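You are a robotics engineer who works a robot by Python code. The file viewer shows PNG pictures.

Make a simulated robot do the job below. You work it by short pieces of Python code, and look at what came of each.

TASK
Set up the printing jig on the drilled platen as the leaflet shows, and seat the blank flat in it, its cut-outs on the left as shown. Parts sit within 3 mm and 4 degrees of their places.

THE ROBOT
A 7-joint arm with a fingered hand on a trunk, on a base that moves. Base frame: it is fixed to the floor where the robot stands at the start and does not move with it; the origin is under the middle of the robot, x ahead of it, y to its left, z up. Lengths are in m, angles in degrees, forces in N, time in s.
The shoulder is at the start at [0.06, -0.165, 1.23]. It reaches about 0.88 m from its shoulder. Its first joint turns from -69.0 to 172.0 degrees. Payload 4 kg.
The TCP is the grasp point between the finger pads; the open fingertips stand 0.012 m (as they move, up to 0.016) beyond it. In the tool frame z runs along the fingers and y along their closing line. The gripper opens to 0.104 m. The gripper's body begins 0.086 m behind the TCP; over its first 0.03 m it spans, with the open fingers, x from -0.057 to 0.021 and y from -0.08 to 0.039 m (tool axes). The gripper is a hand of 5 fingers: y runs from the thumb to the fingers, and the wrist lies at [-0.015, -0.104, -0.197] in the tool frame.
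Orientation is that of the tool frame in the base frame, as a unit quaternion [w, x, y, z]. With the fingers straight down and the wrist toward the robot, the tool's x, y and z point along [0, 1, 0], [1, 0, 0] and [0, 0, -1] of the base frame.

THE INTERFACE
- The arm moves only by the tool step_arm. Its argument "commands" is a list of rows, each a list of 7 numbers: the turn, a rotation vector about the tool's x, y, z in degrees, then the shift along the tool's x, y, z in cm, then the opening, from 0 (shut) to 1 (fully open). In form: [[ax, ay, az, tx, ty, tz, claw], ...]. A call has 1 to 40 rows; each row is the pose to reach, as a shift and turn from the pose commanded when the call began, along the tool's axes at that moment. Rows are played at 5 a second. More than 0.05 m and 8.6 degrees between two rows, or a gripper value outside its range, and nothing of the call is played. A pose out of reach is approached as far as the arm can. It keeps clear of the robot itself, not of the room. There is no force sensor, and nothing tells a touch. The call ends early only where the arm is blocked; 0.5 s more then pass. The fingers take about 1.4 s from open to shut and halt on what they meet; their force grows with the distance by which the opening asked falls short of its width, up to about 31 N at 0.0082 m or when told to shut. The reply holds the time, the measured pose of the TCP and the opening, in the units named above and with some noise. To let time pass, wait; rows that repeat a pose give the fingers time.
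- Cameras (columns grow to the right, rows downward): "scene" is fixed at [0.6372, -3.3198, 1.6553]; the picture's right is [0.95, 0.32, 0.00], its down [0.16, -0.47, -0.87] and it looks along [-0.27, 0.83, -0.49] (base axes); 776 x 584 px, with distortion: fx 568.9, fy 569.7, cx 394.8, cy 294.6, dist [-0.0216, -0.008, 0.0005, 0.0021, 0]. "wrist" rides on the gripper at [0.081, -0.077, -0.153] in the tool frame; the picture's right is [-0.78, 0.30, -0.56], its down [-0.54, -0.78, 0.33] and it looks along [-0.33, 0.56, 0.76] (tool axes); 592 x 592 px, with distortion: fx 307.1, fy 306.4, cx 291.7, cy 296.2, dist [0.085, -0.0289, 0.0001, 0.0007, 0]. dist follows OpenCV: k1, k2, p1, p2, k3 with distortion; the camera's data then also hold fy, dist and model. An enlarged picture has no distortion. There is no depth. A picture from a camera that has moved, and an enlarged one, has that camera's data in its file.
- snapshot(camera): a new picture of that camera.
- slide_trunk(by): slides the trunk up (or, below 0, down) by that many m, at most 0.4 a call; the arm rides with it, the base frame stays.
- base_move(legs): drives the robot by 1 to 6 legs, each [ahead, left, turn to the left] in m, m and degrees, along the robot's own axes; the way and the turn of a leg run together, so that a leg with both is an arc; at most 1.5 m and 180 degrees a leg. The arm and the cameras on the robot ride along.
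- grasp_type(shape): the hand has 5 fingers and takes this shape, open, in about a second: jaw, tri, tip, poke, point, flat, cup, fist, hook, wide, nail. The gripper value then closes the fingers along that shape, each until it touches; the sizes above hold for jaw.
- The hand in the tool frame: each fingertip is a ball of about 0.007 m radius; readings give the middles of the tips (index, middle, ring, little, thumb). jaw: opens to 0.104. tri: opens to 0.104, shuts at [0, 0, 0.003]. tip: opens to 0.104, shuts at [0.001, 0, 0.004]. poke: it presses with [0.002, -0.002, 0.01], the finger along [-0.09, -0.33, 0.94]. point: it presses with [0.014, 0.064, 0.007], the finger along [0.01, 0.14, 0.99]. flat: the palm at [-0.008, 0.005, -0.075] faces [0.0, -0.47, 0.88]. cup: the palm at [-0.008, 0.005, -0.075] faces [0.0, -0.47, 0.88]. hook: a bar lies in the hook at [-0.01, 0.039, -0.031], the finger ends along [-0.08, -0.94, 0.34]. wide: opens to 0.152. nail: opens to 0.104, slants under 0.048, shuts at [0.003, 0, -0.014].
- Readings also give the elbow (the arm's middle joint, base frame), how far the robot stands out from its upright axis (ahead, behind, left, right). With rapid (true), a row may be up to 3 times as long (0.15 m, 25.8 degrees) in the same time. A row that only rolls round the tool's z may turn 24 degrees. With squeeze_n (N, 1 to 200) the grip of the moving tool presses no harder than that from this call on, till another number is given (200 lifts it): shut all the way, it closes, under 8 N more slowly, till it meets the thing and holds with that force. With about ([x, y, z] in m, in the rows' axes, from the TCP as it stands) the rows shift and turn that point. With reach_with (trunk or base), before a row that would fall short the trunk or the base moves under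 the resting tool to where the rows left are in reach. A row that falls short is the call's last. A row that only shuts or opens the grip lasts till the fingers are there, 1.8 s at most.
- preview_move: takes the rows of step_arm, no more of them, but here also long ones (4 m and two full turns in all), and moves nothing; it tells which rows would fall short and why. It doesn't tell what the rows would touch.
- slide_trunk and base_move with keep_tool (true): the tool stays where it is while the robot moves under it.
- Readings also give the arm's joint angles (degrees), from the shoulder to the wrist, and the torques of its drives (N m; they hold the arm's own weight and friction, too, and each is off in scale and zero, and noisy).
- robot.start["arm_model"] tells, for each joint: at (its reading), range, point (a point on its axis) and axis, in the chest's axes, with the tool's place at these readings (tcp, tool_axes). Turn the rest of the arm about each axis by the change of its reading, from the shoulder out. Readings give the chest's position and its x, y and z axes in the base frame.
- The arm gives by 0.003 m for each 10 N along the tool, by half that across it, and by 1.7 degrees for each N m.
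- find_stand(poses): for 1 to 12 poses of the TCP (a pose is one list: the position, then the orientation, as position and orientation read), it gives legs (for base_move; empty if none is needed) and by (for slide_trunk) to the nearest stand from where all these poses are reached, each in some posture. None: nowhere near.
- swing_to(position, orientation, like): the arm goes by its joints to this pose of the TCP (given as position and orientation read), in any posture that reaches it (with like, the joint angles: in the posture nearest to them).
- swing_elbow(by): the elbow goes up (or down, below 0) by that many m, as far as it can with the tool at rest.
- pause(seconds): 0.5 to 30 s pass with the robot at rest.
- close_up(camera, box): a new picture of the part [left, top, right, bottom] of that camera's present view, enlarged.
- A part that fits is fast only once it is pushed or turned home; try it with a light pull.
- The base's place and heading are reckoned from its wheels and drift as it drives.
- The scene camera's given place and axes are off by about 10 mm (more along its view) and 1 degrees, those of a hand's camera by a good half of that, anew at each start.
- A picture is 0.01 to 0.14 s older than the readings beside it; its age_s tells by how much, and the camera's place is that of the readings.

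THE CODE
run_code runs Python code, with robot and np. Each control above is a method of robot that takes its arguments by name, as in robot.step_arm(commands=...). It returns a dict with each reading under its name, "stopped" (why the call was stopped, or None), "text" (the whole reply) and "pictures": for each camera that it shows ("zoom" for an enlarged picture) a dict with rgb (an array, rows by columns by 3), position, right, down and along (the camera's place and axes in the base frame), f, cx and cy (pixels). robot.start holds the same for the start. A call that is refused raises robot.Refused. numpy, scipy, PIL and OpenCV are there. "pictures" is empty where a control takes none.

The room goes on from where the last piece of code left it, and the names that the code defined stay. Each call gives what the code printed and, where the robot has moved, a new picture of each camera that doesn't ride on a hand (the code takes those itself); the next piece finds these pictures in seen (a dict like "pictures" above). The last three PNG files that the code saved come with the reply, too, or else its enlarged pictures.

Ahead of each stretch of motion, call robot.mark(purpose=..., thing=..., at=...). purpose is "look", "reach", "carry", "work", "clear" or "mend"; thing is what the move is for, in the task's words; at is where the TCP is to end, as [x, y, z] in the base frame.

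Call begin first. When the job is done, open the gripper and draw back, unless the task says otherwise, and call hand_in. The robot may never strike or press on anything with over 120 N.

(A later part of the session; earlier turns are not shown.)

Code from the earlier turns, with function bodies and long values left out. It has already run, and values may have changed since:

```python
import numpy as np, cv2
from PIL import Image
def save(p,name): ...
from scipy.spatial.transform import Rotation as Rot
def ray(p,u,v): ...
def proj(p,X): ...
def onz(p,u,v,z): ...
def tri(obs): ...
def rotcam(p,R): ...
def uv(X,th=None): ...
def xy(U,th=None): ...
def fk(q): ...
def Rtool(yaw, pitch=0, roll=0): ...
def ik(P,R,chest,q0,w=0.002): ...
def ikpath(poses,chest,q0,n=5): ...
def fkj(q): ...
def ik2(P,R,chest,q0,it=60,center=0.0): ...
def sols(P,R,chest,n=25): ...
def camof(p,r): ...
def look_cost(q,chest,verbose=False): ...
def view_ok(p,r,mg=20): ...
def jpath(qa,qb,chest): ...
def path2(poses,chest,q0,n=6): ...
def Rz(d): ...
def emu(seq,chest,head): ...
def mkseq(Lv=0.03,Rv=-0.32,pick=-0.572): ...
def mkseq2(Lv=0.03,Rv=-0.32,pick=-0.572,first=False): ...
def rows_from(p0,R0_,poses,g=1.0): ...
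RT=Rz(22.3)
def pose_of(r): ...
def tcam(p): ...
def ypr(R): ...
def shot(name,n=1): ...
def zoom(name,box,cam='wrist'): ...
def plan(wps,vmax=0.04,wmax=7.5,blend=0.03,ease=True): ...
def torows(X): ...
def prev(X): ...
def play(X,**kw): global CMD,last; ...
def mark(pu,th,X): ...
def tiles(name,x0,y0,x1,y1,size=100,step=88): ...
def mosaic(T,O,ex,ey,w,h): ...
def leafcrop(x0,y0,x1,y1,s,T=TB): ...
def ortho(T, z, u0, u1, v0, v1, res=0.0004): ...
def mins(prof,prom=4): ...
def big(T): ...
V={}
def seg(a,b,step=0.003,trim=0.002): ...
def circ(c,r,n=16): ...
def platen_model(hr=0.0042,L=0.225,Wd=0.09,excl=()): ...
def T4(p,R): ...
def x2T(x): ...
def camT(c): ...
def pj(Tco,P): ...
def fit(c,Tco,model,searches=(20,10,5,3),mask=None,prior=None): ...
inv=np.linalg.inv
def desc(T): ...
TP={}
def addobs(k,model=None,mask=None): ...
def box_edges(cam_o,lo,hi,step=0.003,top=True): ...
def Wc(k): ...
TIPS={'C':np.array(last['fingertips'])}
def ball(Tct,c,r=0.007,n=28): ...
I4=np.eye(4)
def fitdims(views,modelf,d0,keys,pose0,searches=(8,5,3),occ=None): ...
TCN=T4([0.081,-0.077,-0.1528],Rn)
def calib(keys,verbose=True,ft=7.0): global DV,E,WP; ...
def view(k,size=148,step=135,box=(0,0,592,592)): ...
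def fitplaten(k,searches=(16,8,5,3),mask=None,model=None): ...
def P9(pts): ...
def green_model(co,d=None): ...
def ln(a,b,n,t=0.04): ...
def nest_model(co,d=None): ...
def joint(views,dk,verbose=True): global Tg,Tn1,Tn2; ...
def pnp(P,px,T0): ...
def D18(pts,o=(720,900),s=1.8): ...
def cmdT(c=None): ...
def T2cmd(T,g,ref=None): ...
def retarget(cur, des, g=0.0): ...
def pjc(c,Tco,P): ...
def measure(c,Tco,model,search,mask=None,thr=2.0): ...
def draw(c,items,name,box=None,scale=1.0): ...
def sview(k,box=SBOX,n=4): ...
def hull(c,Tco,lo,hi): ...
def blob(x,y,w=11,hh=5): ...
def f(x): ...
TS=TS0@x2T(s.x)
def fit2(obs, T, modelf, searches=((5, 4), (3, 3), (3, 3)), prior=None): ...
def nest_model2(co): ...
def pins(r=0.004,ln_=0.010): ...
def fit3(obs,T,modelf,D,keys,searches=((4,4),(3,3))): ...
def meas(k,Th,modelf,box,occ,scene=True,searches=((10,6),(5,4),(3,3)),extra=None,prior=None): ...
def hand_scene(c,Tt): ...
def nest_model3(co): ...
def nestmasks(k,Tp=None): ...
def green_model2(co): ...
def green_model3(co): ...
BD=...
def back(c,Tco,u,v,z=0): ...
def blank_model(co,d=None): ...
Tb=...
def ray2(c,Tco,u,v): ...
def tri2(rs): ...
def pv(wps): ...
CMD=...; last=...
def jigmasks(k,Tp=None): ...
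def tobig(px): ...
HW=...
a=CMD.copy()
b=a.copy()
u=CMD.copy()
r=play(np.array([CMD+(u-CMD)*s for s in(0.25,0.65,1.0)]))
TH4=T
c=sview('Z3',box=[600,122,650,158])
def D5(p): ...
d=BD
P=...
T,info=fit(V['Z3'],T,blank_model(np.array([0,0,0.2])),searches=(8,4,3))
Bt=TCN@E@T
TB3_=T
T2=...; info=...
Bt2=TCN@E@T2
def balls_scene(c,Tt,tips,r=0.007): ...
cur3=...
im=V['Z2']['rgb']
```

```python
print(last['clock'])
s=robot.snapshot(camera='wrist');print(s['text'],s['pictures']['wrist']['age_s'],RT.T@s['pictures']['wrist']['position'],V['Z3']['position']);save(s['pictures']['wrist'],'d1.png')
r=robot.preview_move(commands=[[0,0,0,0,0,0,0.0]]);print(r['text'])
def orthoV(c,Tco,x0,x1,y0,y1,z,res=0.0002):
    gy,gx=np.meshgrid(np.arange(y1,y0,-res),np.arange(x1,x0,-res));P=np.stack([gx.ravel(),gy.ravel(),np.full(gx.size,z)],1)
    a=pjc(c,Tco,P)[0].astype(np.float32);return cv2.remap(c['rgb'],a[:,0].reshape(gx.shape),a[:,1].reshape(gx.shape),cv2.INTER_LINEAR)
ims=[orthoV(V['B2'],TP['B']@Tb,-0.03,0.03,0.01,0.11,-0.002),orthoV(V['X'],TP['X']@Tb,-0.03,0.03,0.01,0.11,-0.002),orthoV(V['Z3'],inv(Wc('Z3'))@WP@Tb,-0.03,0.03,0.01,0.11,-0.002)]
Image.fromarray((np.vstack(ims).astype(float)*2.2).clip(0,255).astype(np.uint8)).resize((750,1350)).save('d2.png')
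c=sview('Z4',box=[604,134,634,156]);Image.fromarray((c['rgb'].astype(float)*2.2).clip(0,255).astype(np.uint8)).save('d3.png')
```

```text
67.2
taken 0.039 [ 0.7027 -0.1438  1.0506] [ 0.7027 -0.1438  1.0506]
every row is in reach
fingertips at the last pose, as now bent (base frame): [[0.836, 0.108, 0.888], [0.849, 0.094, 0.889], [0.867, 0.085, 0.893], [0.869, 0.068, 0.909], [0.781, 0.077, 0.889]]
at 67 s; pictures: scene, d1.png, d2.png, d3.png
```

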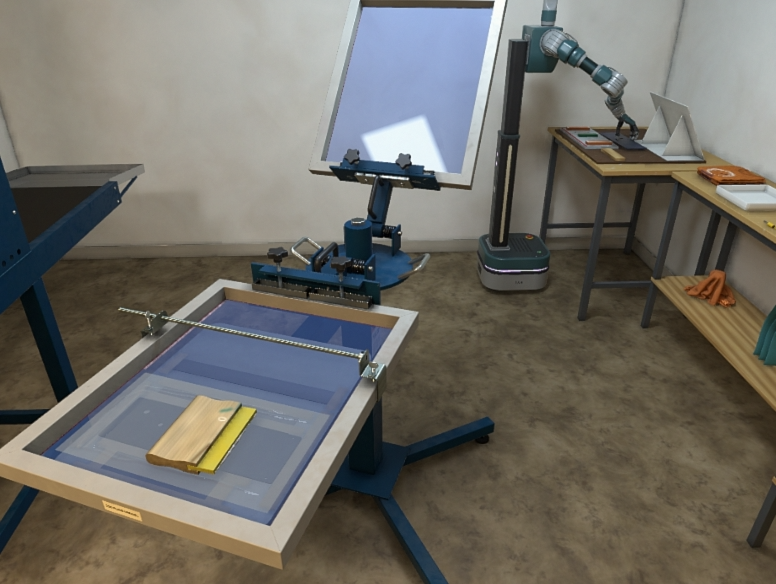

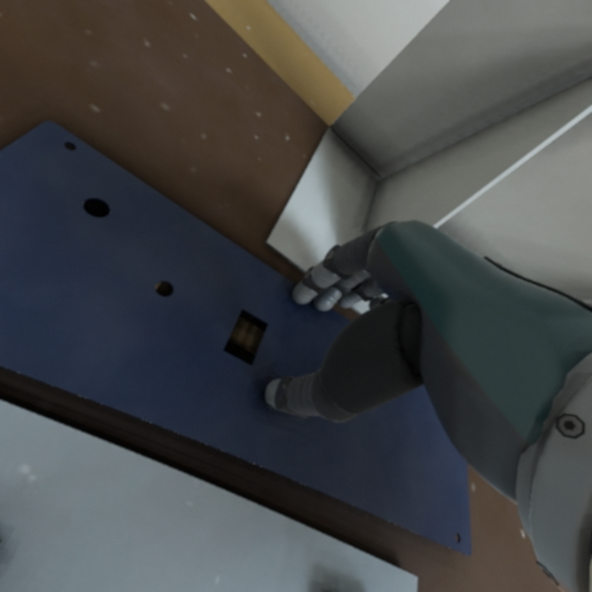

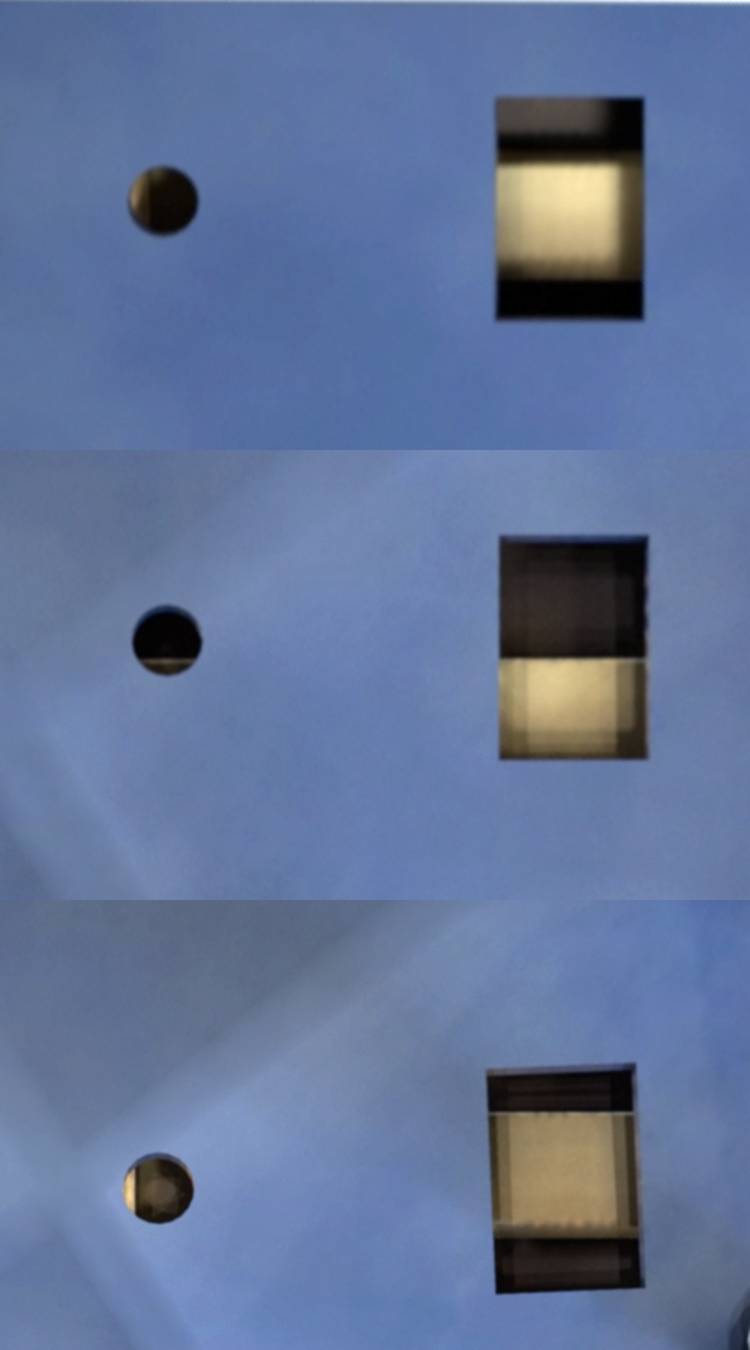

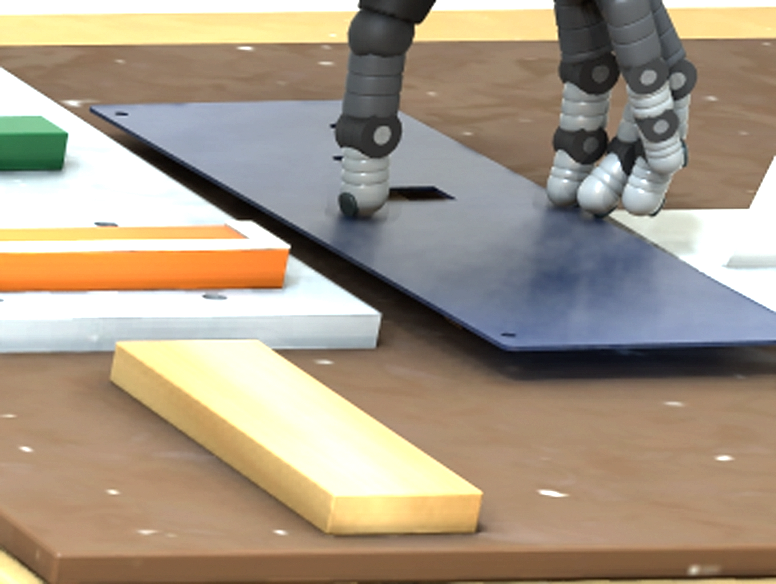

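```python
mark('mend','blank',[0.79,-0.224,0.897])
a=CMD.copy();a[2]+=0.003;a[6]=0.38
b=a.copy();b[0]+=0.0105;b[3]-=2.4;b[1]-=0.0005
r=play(np.array([a]+[a+(b-a)*s for s in(0.3,0.7,1.0)]));print(r['fingertips'],r['clock'])
view('Z5');V['Z5']['occ']=V['Z3']['occ']
T,info=fit(V['Z5'],TB3_,blank_model(np.array([0,0,0.2])),searches=(40,25,12,6,3));Bt=TCN@E@T;print(info,'in tool',desc(Bt),'world',desc(Wc('Z5')@T))
draw(V['Z5'],[(T,blank_model(inv(T)[:3,3]),(255,255,0))],'d1.png',box=[0,200,2100,2300],scale=0.5)
```

```text
stopped None | pos [ 0.7908 -0.2248  0.8971] err mm [ 0.6 -0.1  1. ] ang err [0.05 0.14 0.34] w 0.0592 
 q [57.0, 30.5, -96.1, 89.9, 19.1, -60.1, 86.7] tau [14.85, 0.33, 4.76, 2.17, -0.57, -0.05, -0.12] chest z 1.3889
[[0.0059, 0.0358, 0.0032], [-0.0107, 0.0357, 0.0027], [-0.0271, 0.0369, -0.0001], [-0.0417, 0.035, -0.0095], [0.0, -0.0386, 0.0027]] 68.5
{'n': 58, 'mad': 0.35200406039405485, 'inl': 40} in tool (array([-0.0037, -0.0128,  0.0134]), array([ 88.81,  -6.68, 179.91])) world (array([ 0.7778, -0.2282,  0.8832]), array([-0.48,  6.56,  0.09]))
at 69 s; pictures: scene, d1.png
```

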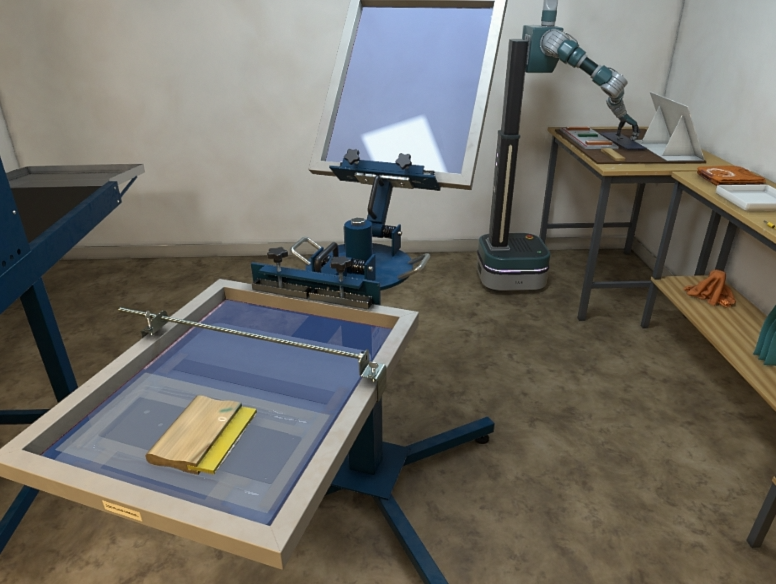

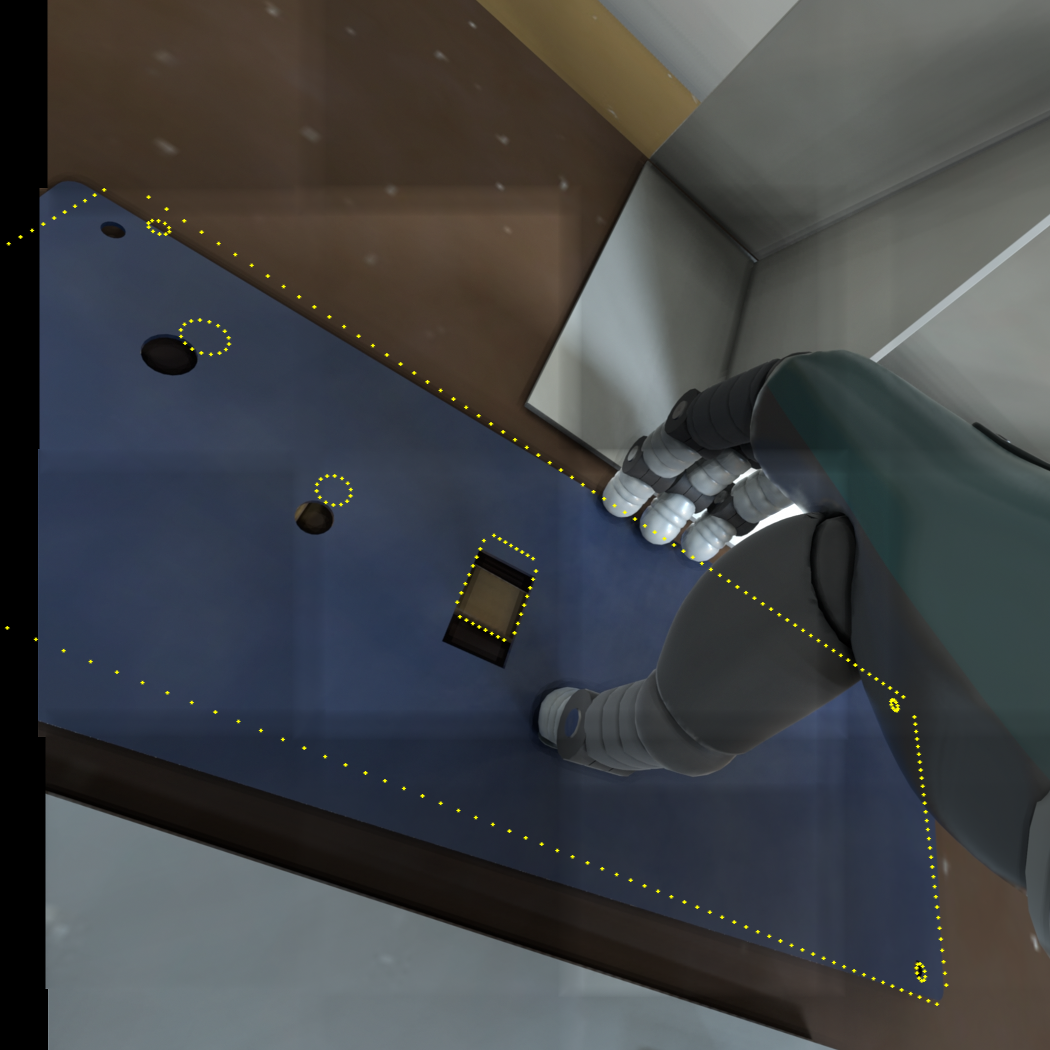

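```python
WB=Wc('Z3')@TB3_
BM=blank_model(np.array([0,0,0.2]))
T=pnp(P,D5([(113,230),(169,355),(314,517),(481,553),(533,577),(504,667),(443,641),(920,971)]),inv(Wc('Z5'))@WB)
T,info=fit(V['Z5'],T,BM,searches=(8,4,3));Bt=TCN@E@T;WB=Wc('Z5')@T;print(info,'in tool',desc(Bt),'world',desc(WB));TB5=T
print('tips in blank frame now',(inv(Bt)@np.c_[TIPS['Z5'],np.ones(5)].T).T[:,:3])
c=sview('Z5',box=[600,122,650,158]);Image.fromarray(c['rgb']).resize((1552,1116),Image.BICUBIC).save('d2.png')
```

```text
pnp rms 2.4653133782909062
{'n': 179, 'mad': 0.19949882784649647, 'inl': 158} in tool (array([-0.0037, -0.0194,  0.0106]), array([ 86.07,  -0.04, 179.72])) world (array([ 0.7711, -0.228 ,  0.886 ]), array([ 2.24, -0.09, -0.1 ]))
tips in blank frame now [[ 0.0557  0.0058  0.0074]
 [ 0.0545 -0.0108  0.0078]
 [ 0.0545 -0.0273  0.0106]
 [ 0.0516 -0.0417  0.0199]
 [-0.0189  0.005   0.0079]]
at 69 s; pictures: d2.png
```

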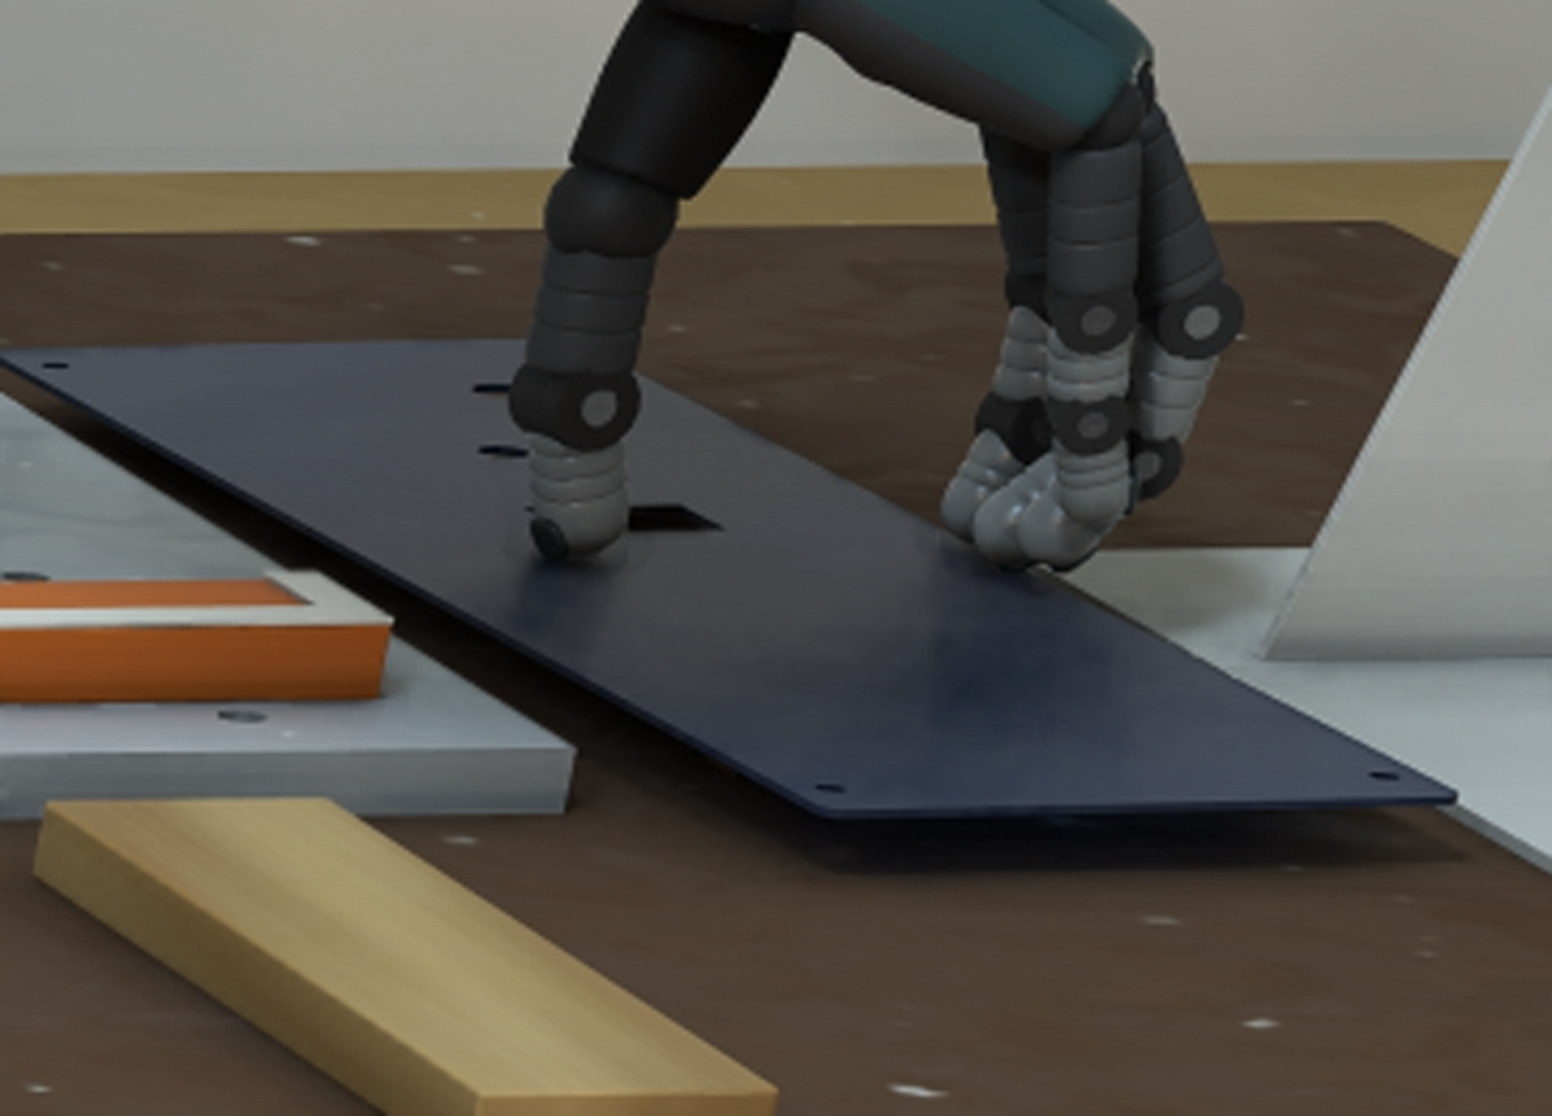

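```python
mark('mend','blank',[0.780,-0.2235,0.882])
s0=np.array([0.786,-0.2245,0.903,-0.5,-0.7,0,0.50])
s1=np.array([0.7775,-0.2232,0.897,3.0,-1.4,-0.1,0.84])
s2=s1.copy();s2[2]=0.8868
X=np.array([s0,s0+(s1-s0)*np.array([.5,.5,0,.5,.5,.5,.45]),s0+(s1-s0)*np.array([.9,.9,.3,.9,.9,.9,.85]),s1,s1+(s2-s1)*0.6,s2])
r=play(X);print(r['fingertips'])
view('Z6');V['Z6']['occ']=[HW]
T,info=fit(V['Z6'],inv(Wc('Z6'))@WB,BM,searches=(20,10,4,3));Bt=TCN@E@T;WB=Wc('Z6')@T;print(info,'in tool',desc(Bt),'world',desc(WB))
print('tips in blank frame now',(inv(Bt)@np.c_[TIPS['Z6'],np.ones(5)].T).T[:,:3])
draw(V['Z6'],[(T,BM,(255,255,0))],'d1.png',box=[0,200,2100,2300],scale=0.6)
c=sview('Z6',box=[600,122,650,158]);Image.fromarray(c['rgb']).resize((1552,1116),Image.BICUBIC).save('d2.png')
```

```text
stopped None | pos [ 0.7771 -0.2217  0.8869] err mm [-0.4  1.5  0.1] ang err [-0.3  -0.03  0.2 ] w 0.1279 
 q [55.2, 31.8, -96.9, 91.5, 15.2, -57.3, 85.9] tau [14.71, 1.17, 5.13, 3.18, -0.81, 0.04, -0.09] chest z 1.3884
[[0.0062, 0.0713, -0.0038], [-0.0104, 0.0715, -0.0028], [-0.0272, 0.0712, -0.0073], [-0.0428, 0.0674, -0.027], [0.0001, -0.0719, -0.0059]]
{'n': 190, 'mad': 0.37295656636144525, 'inl': 165} in tool (array([-0.0049, -0.0065,  0.    ]), array([ 90.49,  -1.06, 179.71])) world (array([ 0.7699, -0.2296,  0.8856]), array([ 2.2 , -0.22, -0.18]))
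tips in blank frame now [[ 0.0777  0.0117  0.0053]
 [ 0.078  -0.0048  0.0043]
 [ 0.0778 -0.0217  0.0087]
 [ 0.0737 -0.0374  0.0282]
 [-0.0655  0.0044  0.0048]]
at 70 s; pictures: scene, d1.png, d2.png
```

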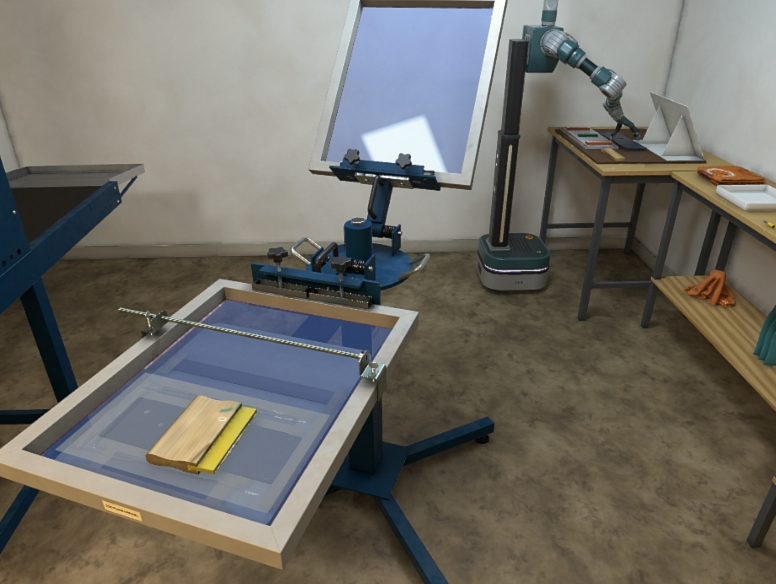

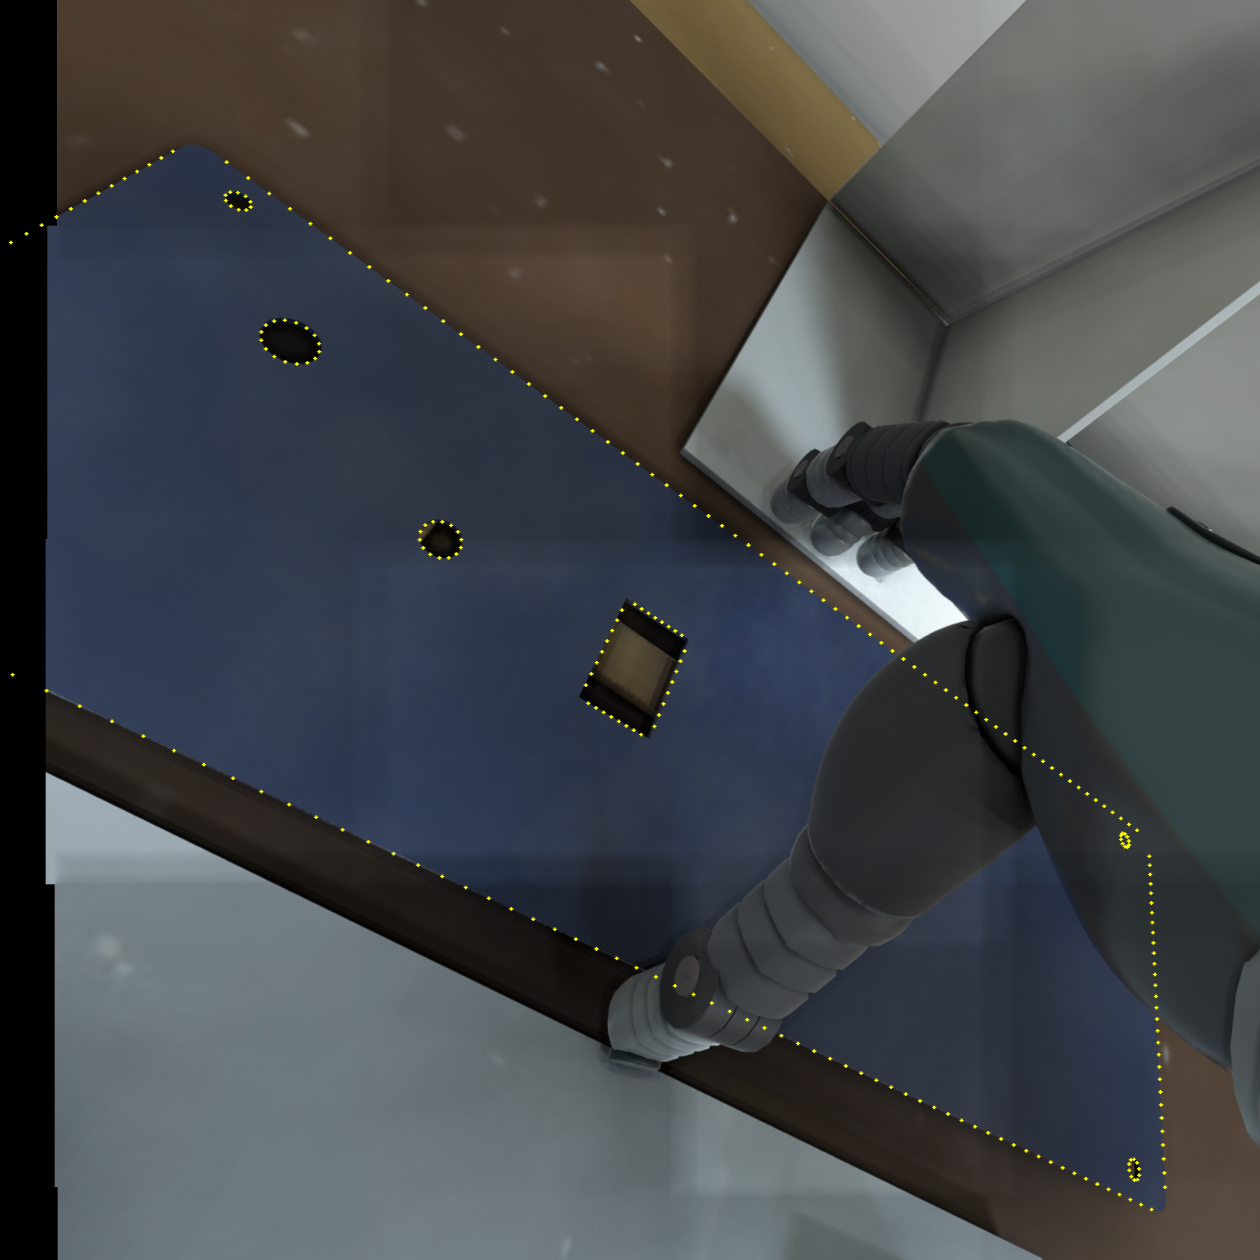

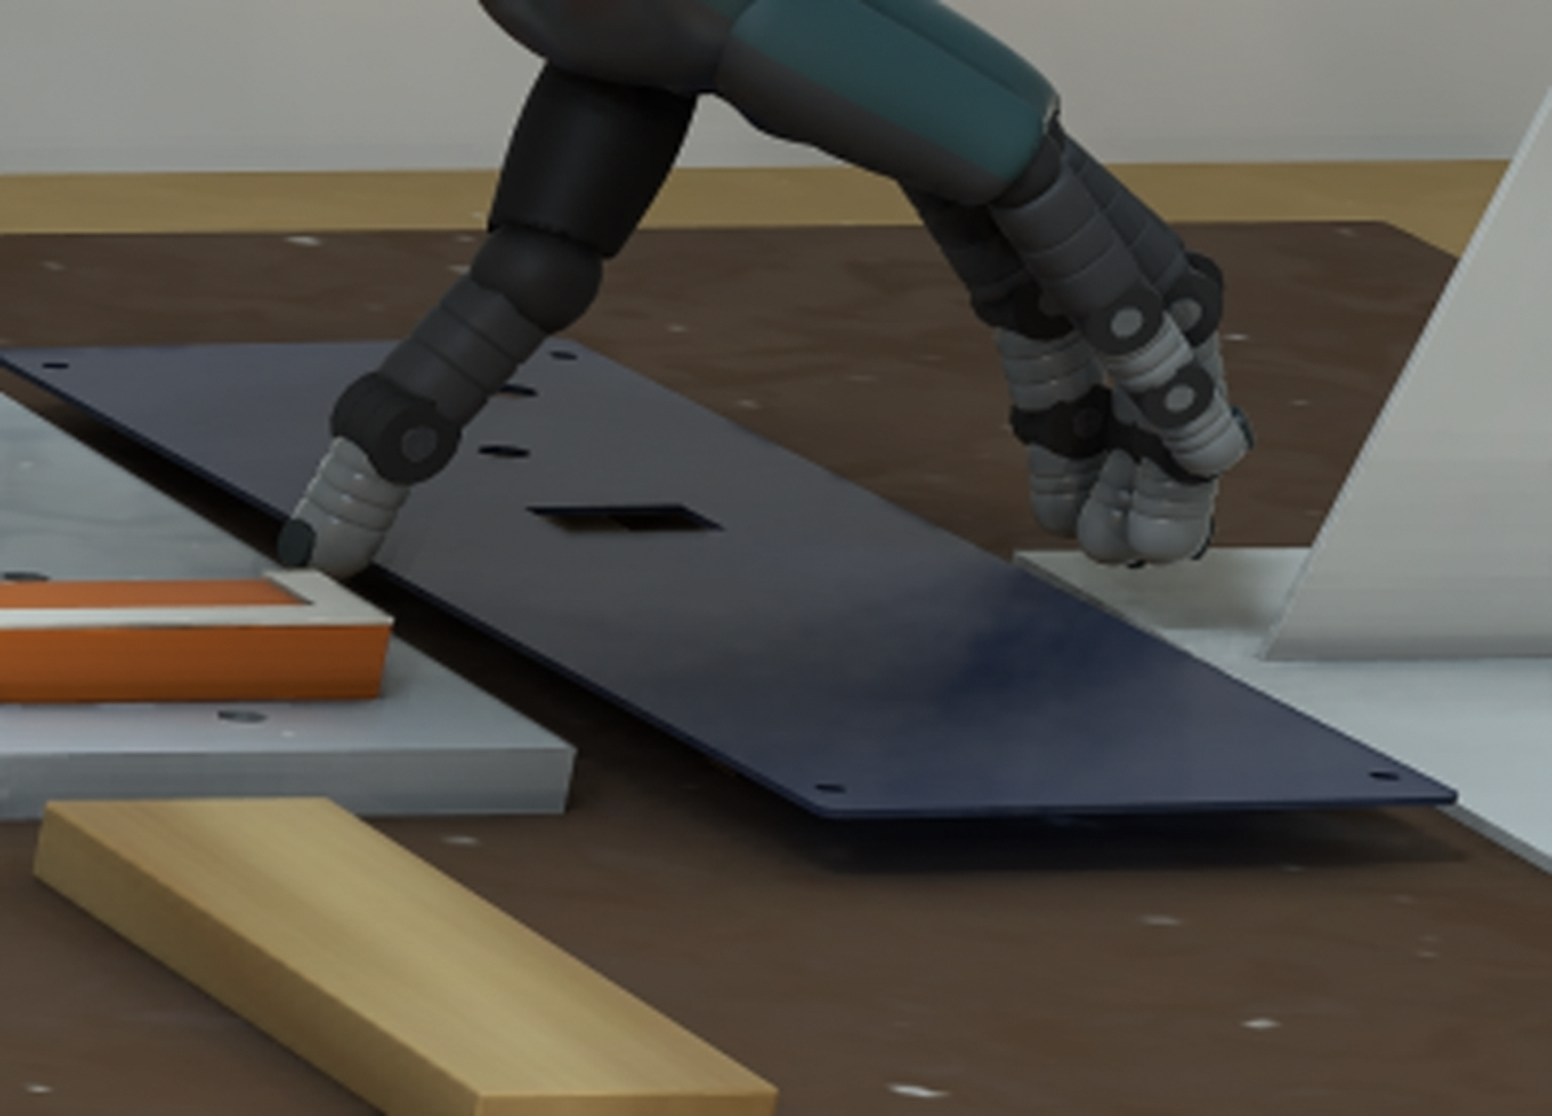

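```python
c0=CMD.copy()
def dl(du,dz,g): x=c0.copy();x[0]+=du;x[2]+=dz;x[6]=g;return x
r=play(np.array([dl(0.002,-0.001,0.825),dl(0.003,-0.0028,0.805),dl(0.003,-0.0046,0.79)]));print(r['fingertips'])
def bl(k,searches=(40,20,10,4,3),T0=None,box=[600,122,650,158]):
    global WB,TH4
    view(k);V[k]['occ']=[HW]
    T,info=fit(V[k],inv(Wc(k))@WB if T0 is None else T0,BM,searches=searches);Bt=TCN@E@T;WB=Wc(k)@T;TH4=T;print(info,'in tool',desc(Bt),'world',desc(WB))
    print('tips in blank frame',np.round((inv(Bt)@np.c_[TIPS[k],np.ones(5)].T).T[:,:3]*1e3,1).tolist())
    draw(V[k],[(T,BM,(255,255,0))],'d1.png',box=[0,200,2100,2300],scale=0.5)
    c=sview(k,box=box);Image.fromarray(c['rgb']).resize((c['rgb'].shape[1]*2,c['rgb'].shape[0]*2),Image.BICUBIC).save('d2.png')
WB=T4([0.006,0,0],np.eye(3))@WB
bl('Z7')
```

```text
stopped None | pos [ 0.7789 -0.2222  0.8825] err mm [-1.6  1.   0.3] ang err [-0.3   0.03  0.29] w 0.1203 
 q [55.8, 31.2, -98.1, 90.1, 15.5, -56.4, 86.6] tau [15.47, 1.28, 4.93, 2.97, -0.98, -0.07, -0.06] chest z 1.3887
[[0.0067, 0.0634, -0.0003], [-0.0108, 0.0669, -0.002], [-0.0267, 0.0636, -0.0021], [-0.0428, 0.0611, -0.0217], [0.0007, -0.0658, -0.0024]]
{'n': 188, 'mad': 0.3776743701898506, 'inl': 161} in tool (array([-0.0051, -0.0018, -0.0043]), array([ 90.95,  -0.92, 179.7 ])) world (array([ 0.7773, -0.2278,  0.8846]), array([ 1.77, -0.35, -0.07]))
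tips in blank frame [[65.1, 12.9, -2.9], [68.8, -4.5, -1.2], [65.8, -20.5, -1.2], [63.3, -36.7, 18.2], [-64.0, 4.8, -2.9]]
at 71 s; pictures: scene, d1.png, d2.png
```

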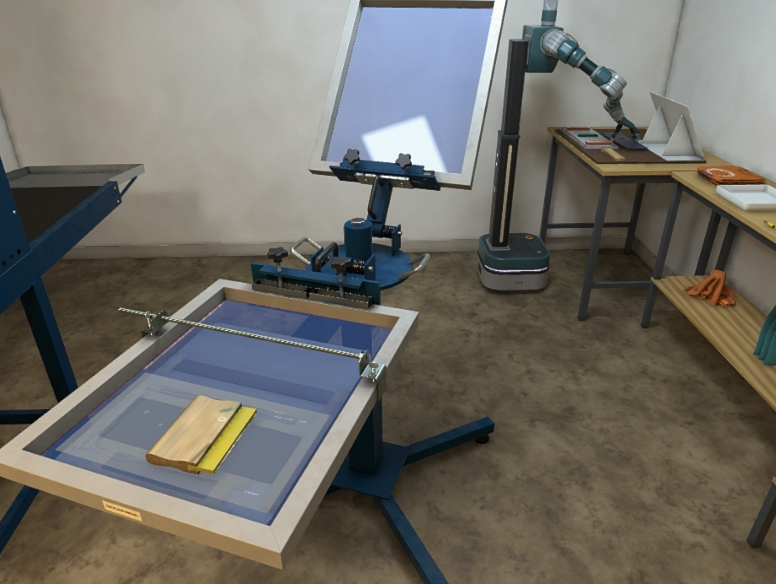

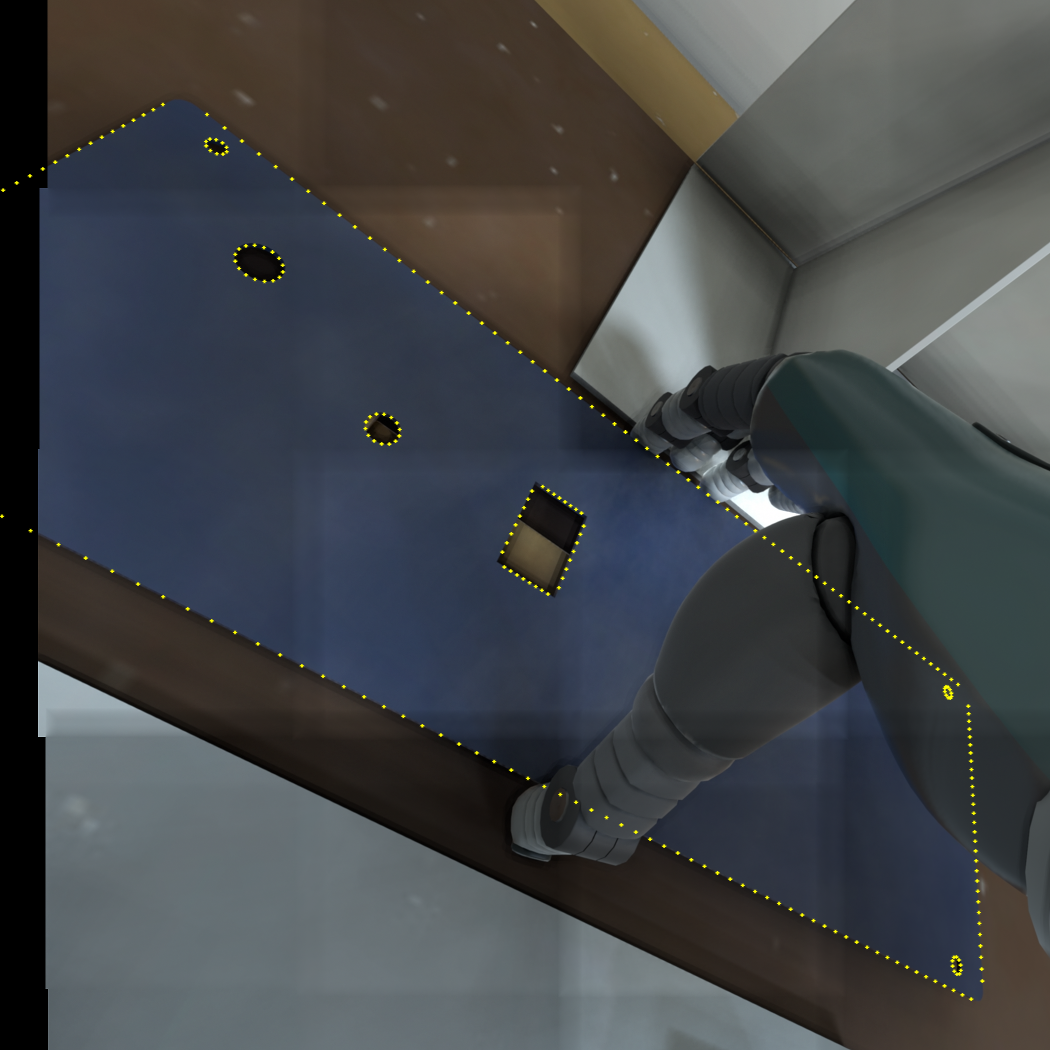

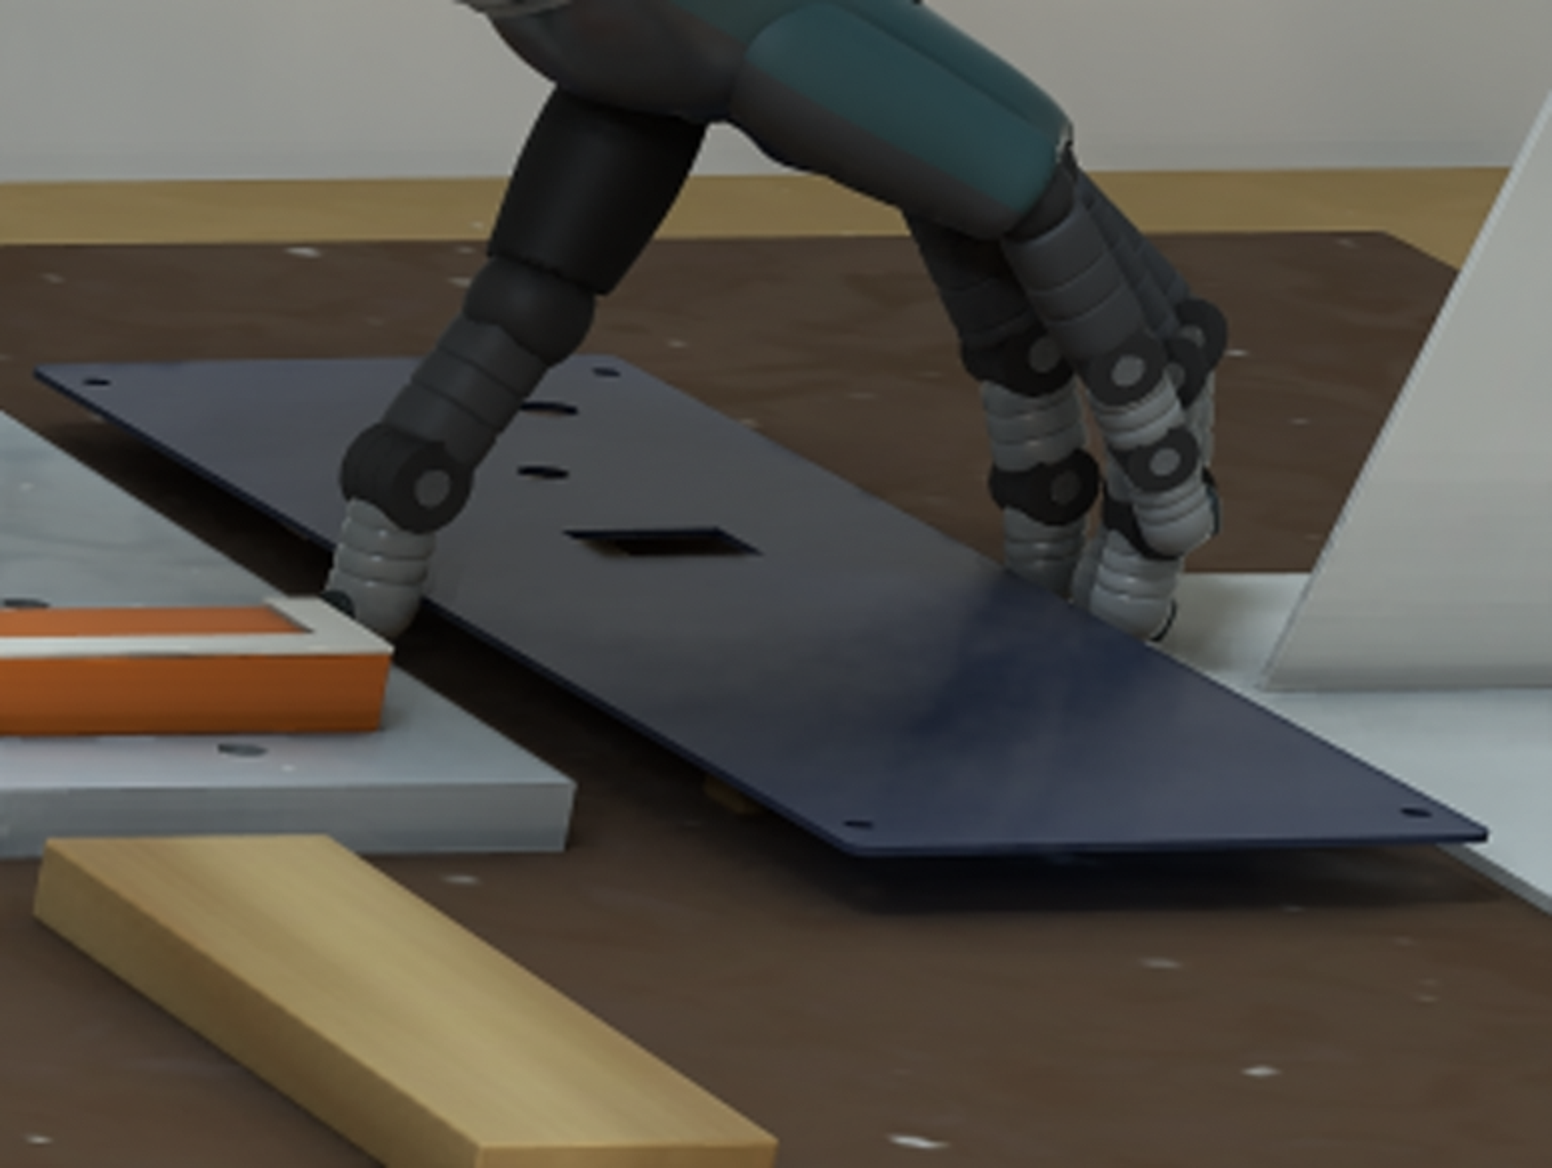

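```python
a=CMD.copy();a[2]-=0.0004;a[6]=0.765
b=a.copy();b[6]=0.69
r=play(np.array([a,b,b,b,b]),squeeze_n=10);print(r['fingertips'],r['clock'])
bl('Z8',searches=(20,10,4,3))
```

```text
stopped None | pos [ 0.7798 -0.223   0.8834] err mm [-0.7  0.2  1.6] ang err [-0.3  -0.09  0.1 ] w 0.1137 
 q [55.8, 31.2, -98.1, 90.1, 15.3, -56.3, 86.6] tau [15.37, 0.65, 5.25, 1.92, -0.74, 0.07, -0.08] chest z 1.3891
[[0.0059, 0.0638, 0.0007], [-0.0115, 0.0652, 0.0002], [-0.0268, 0.0639, -0.0017], [-0.0441, 0.0554, -0.0181], [0.0001, -0.0614, -0.0003]] 72.7
{'n': 128, 'mad': 0.41964581682989444, 'inl': 99} in tool (array([-0.0048, -0.0007, -0.004 ]), array([ 91.59,   0.5 , 179.33])) world (array([ 0.779 , -0.2271,  0.885 ]), array([ 1.14, -1.82, -0.47]))
tips in blank frame [[64.1, 12.5, -5.1], [66.0, -4.9, -4.8], [65.1, -20.2, -3.1], [57.2, -37.9, 13.2], [-60.9, 3.2, -3.1]]
at 73 s; pictures: scene, d1.png, d2.png
```

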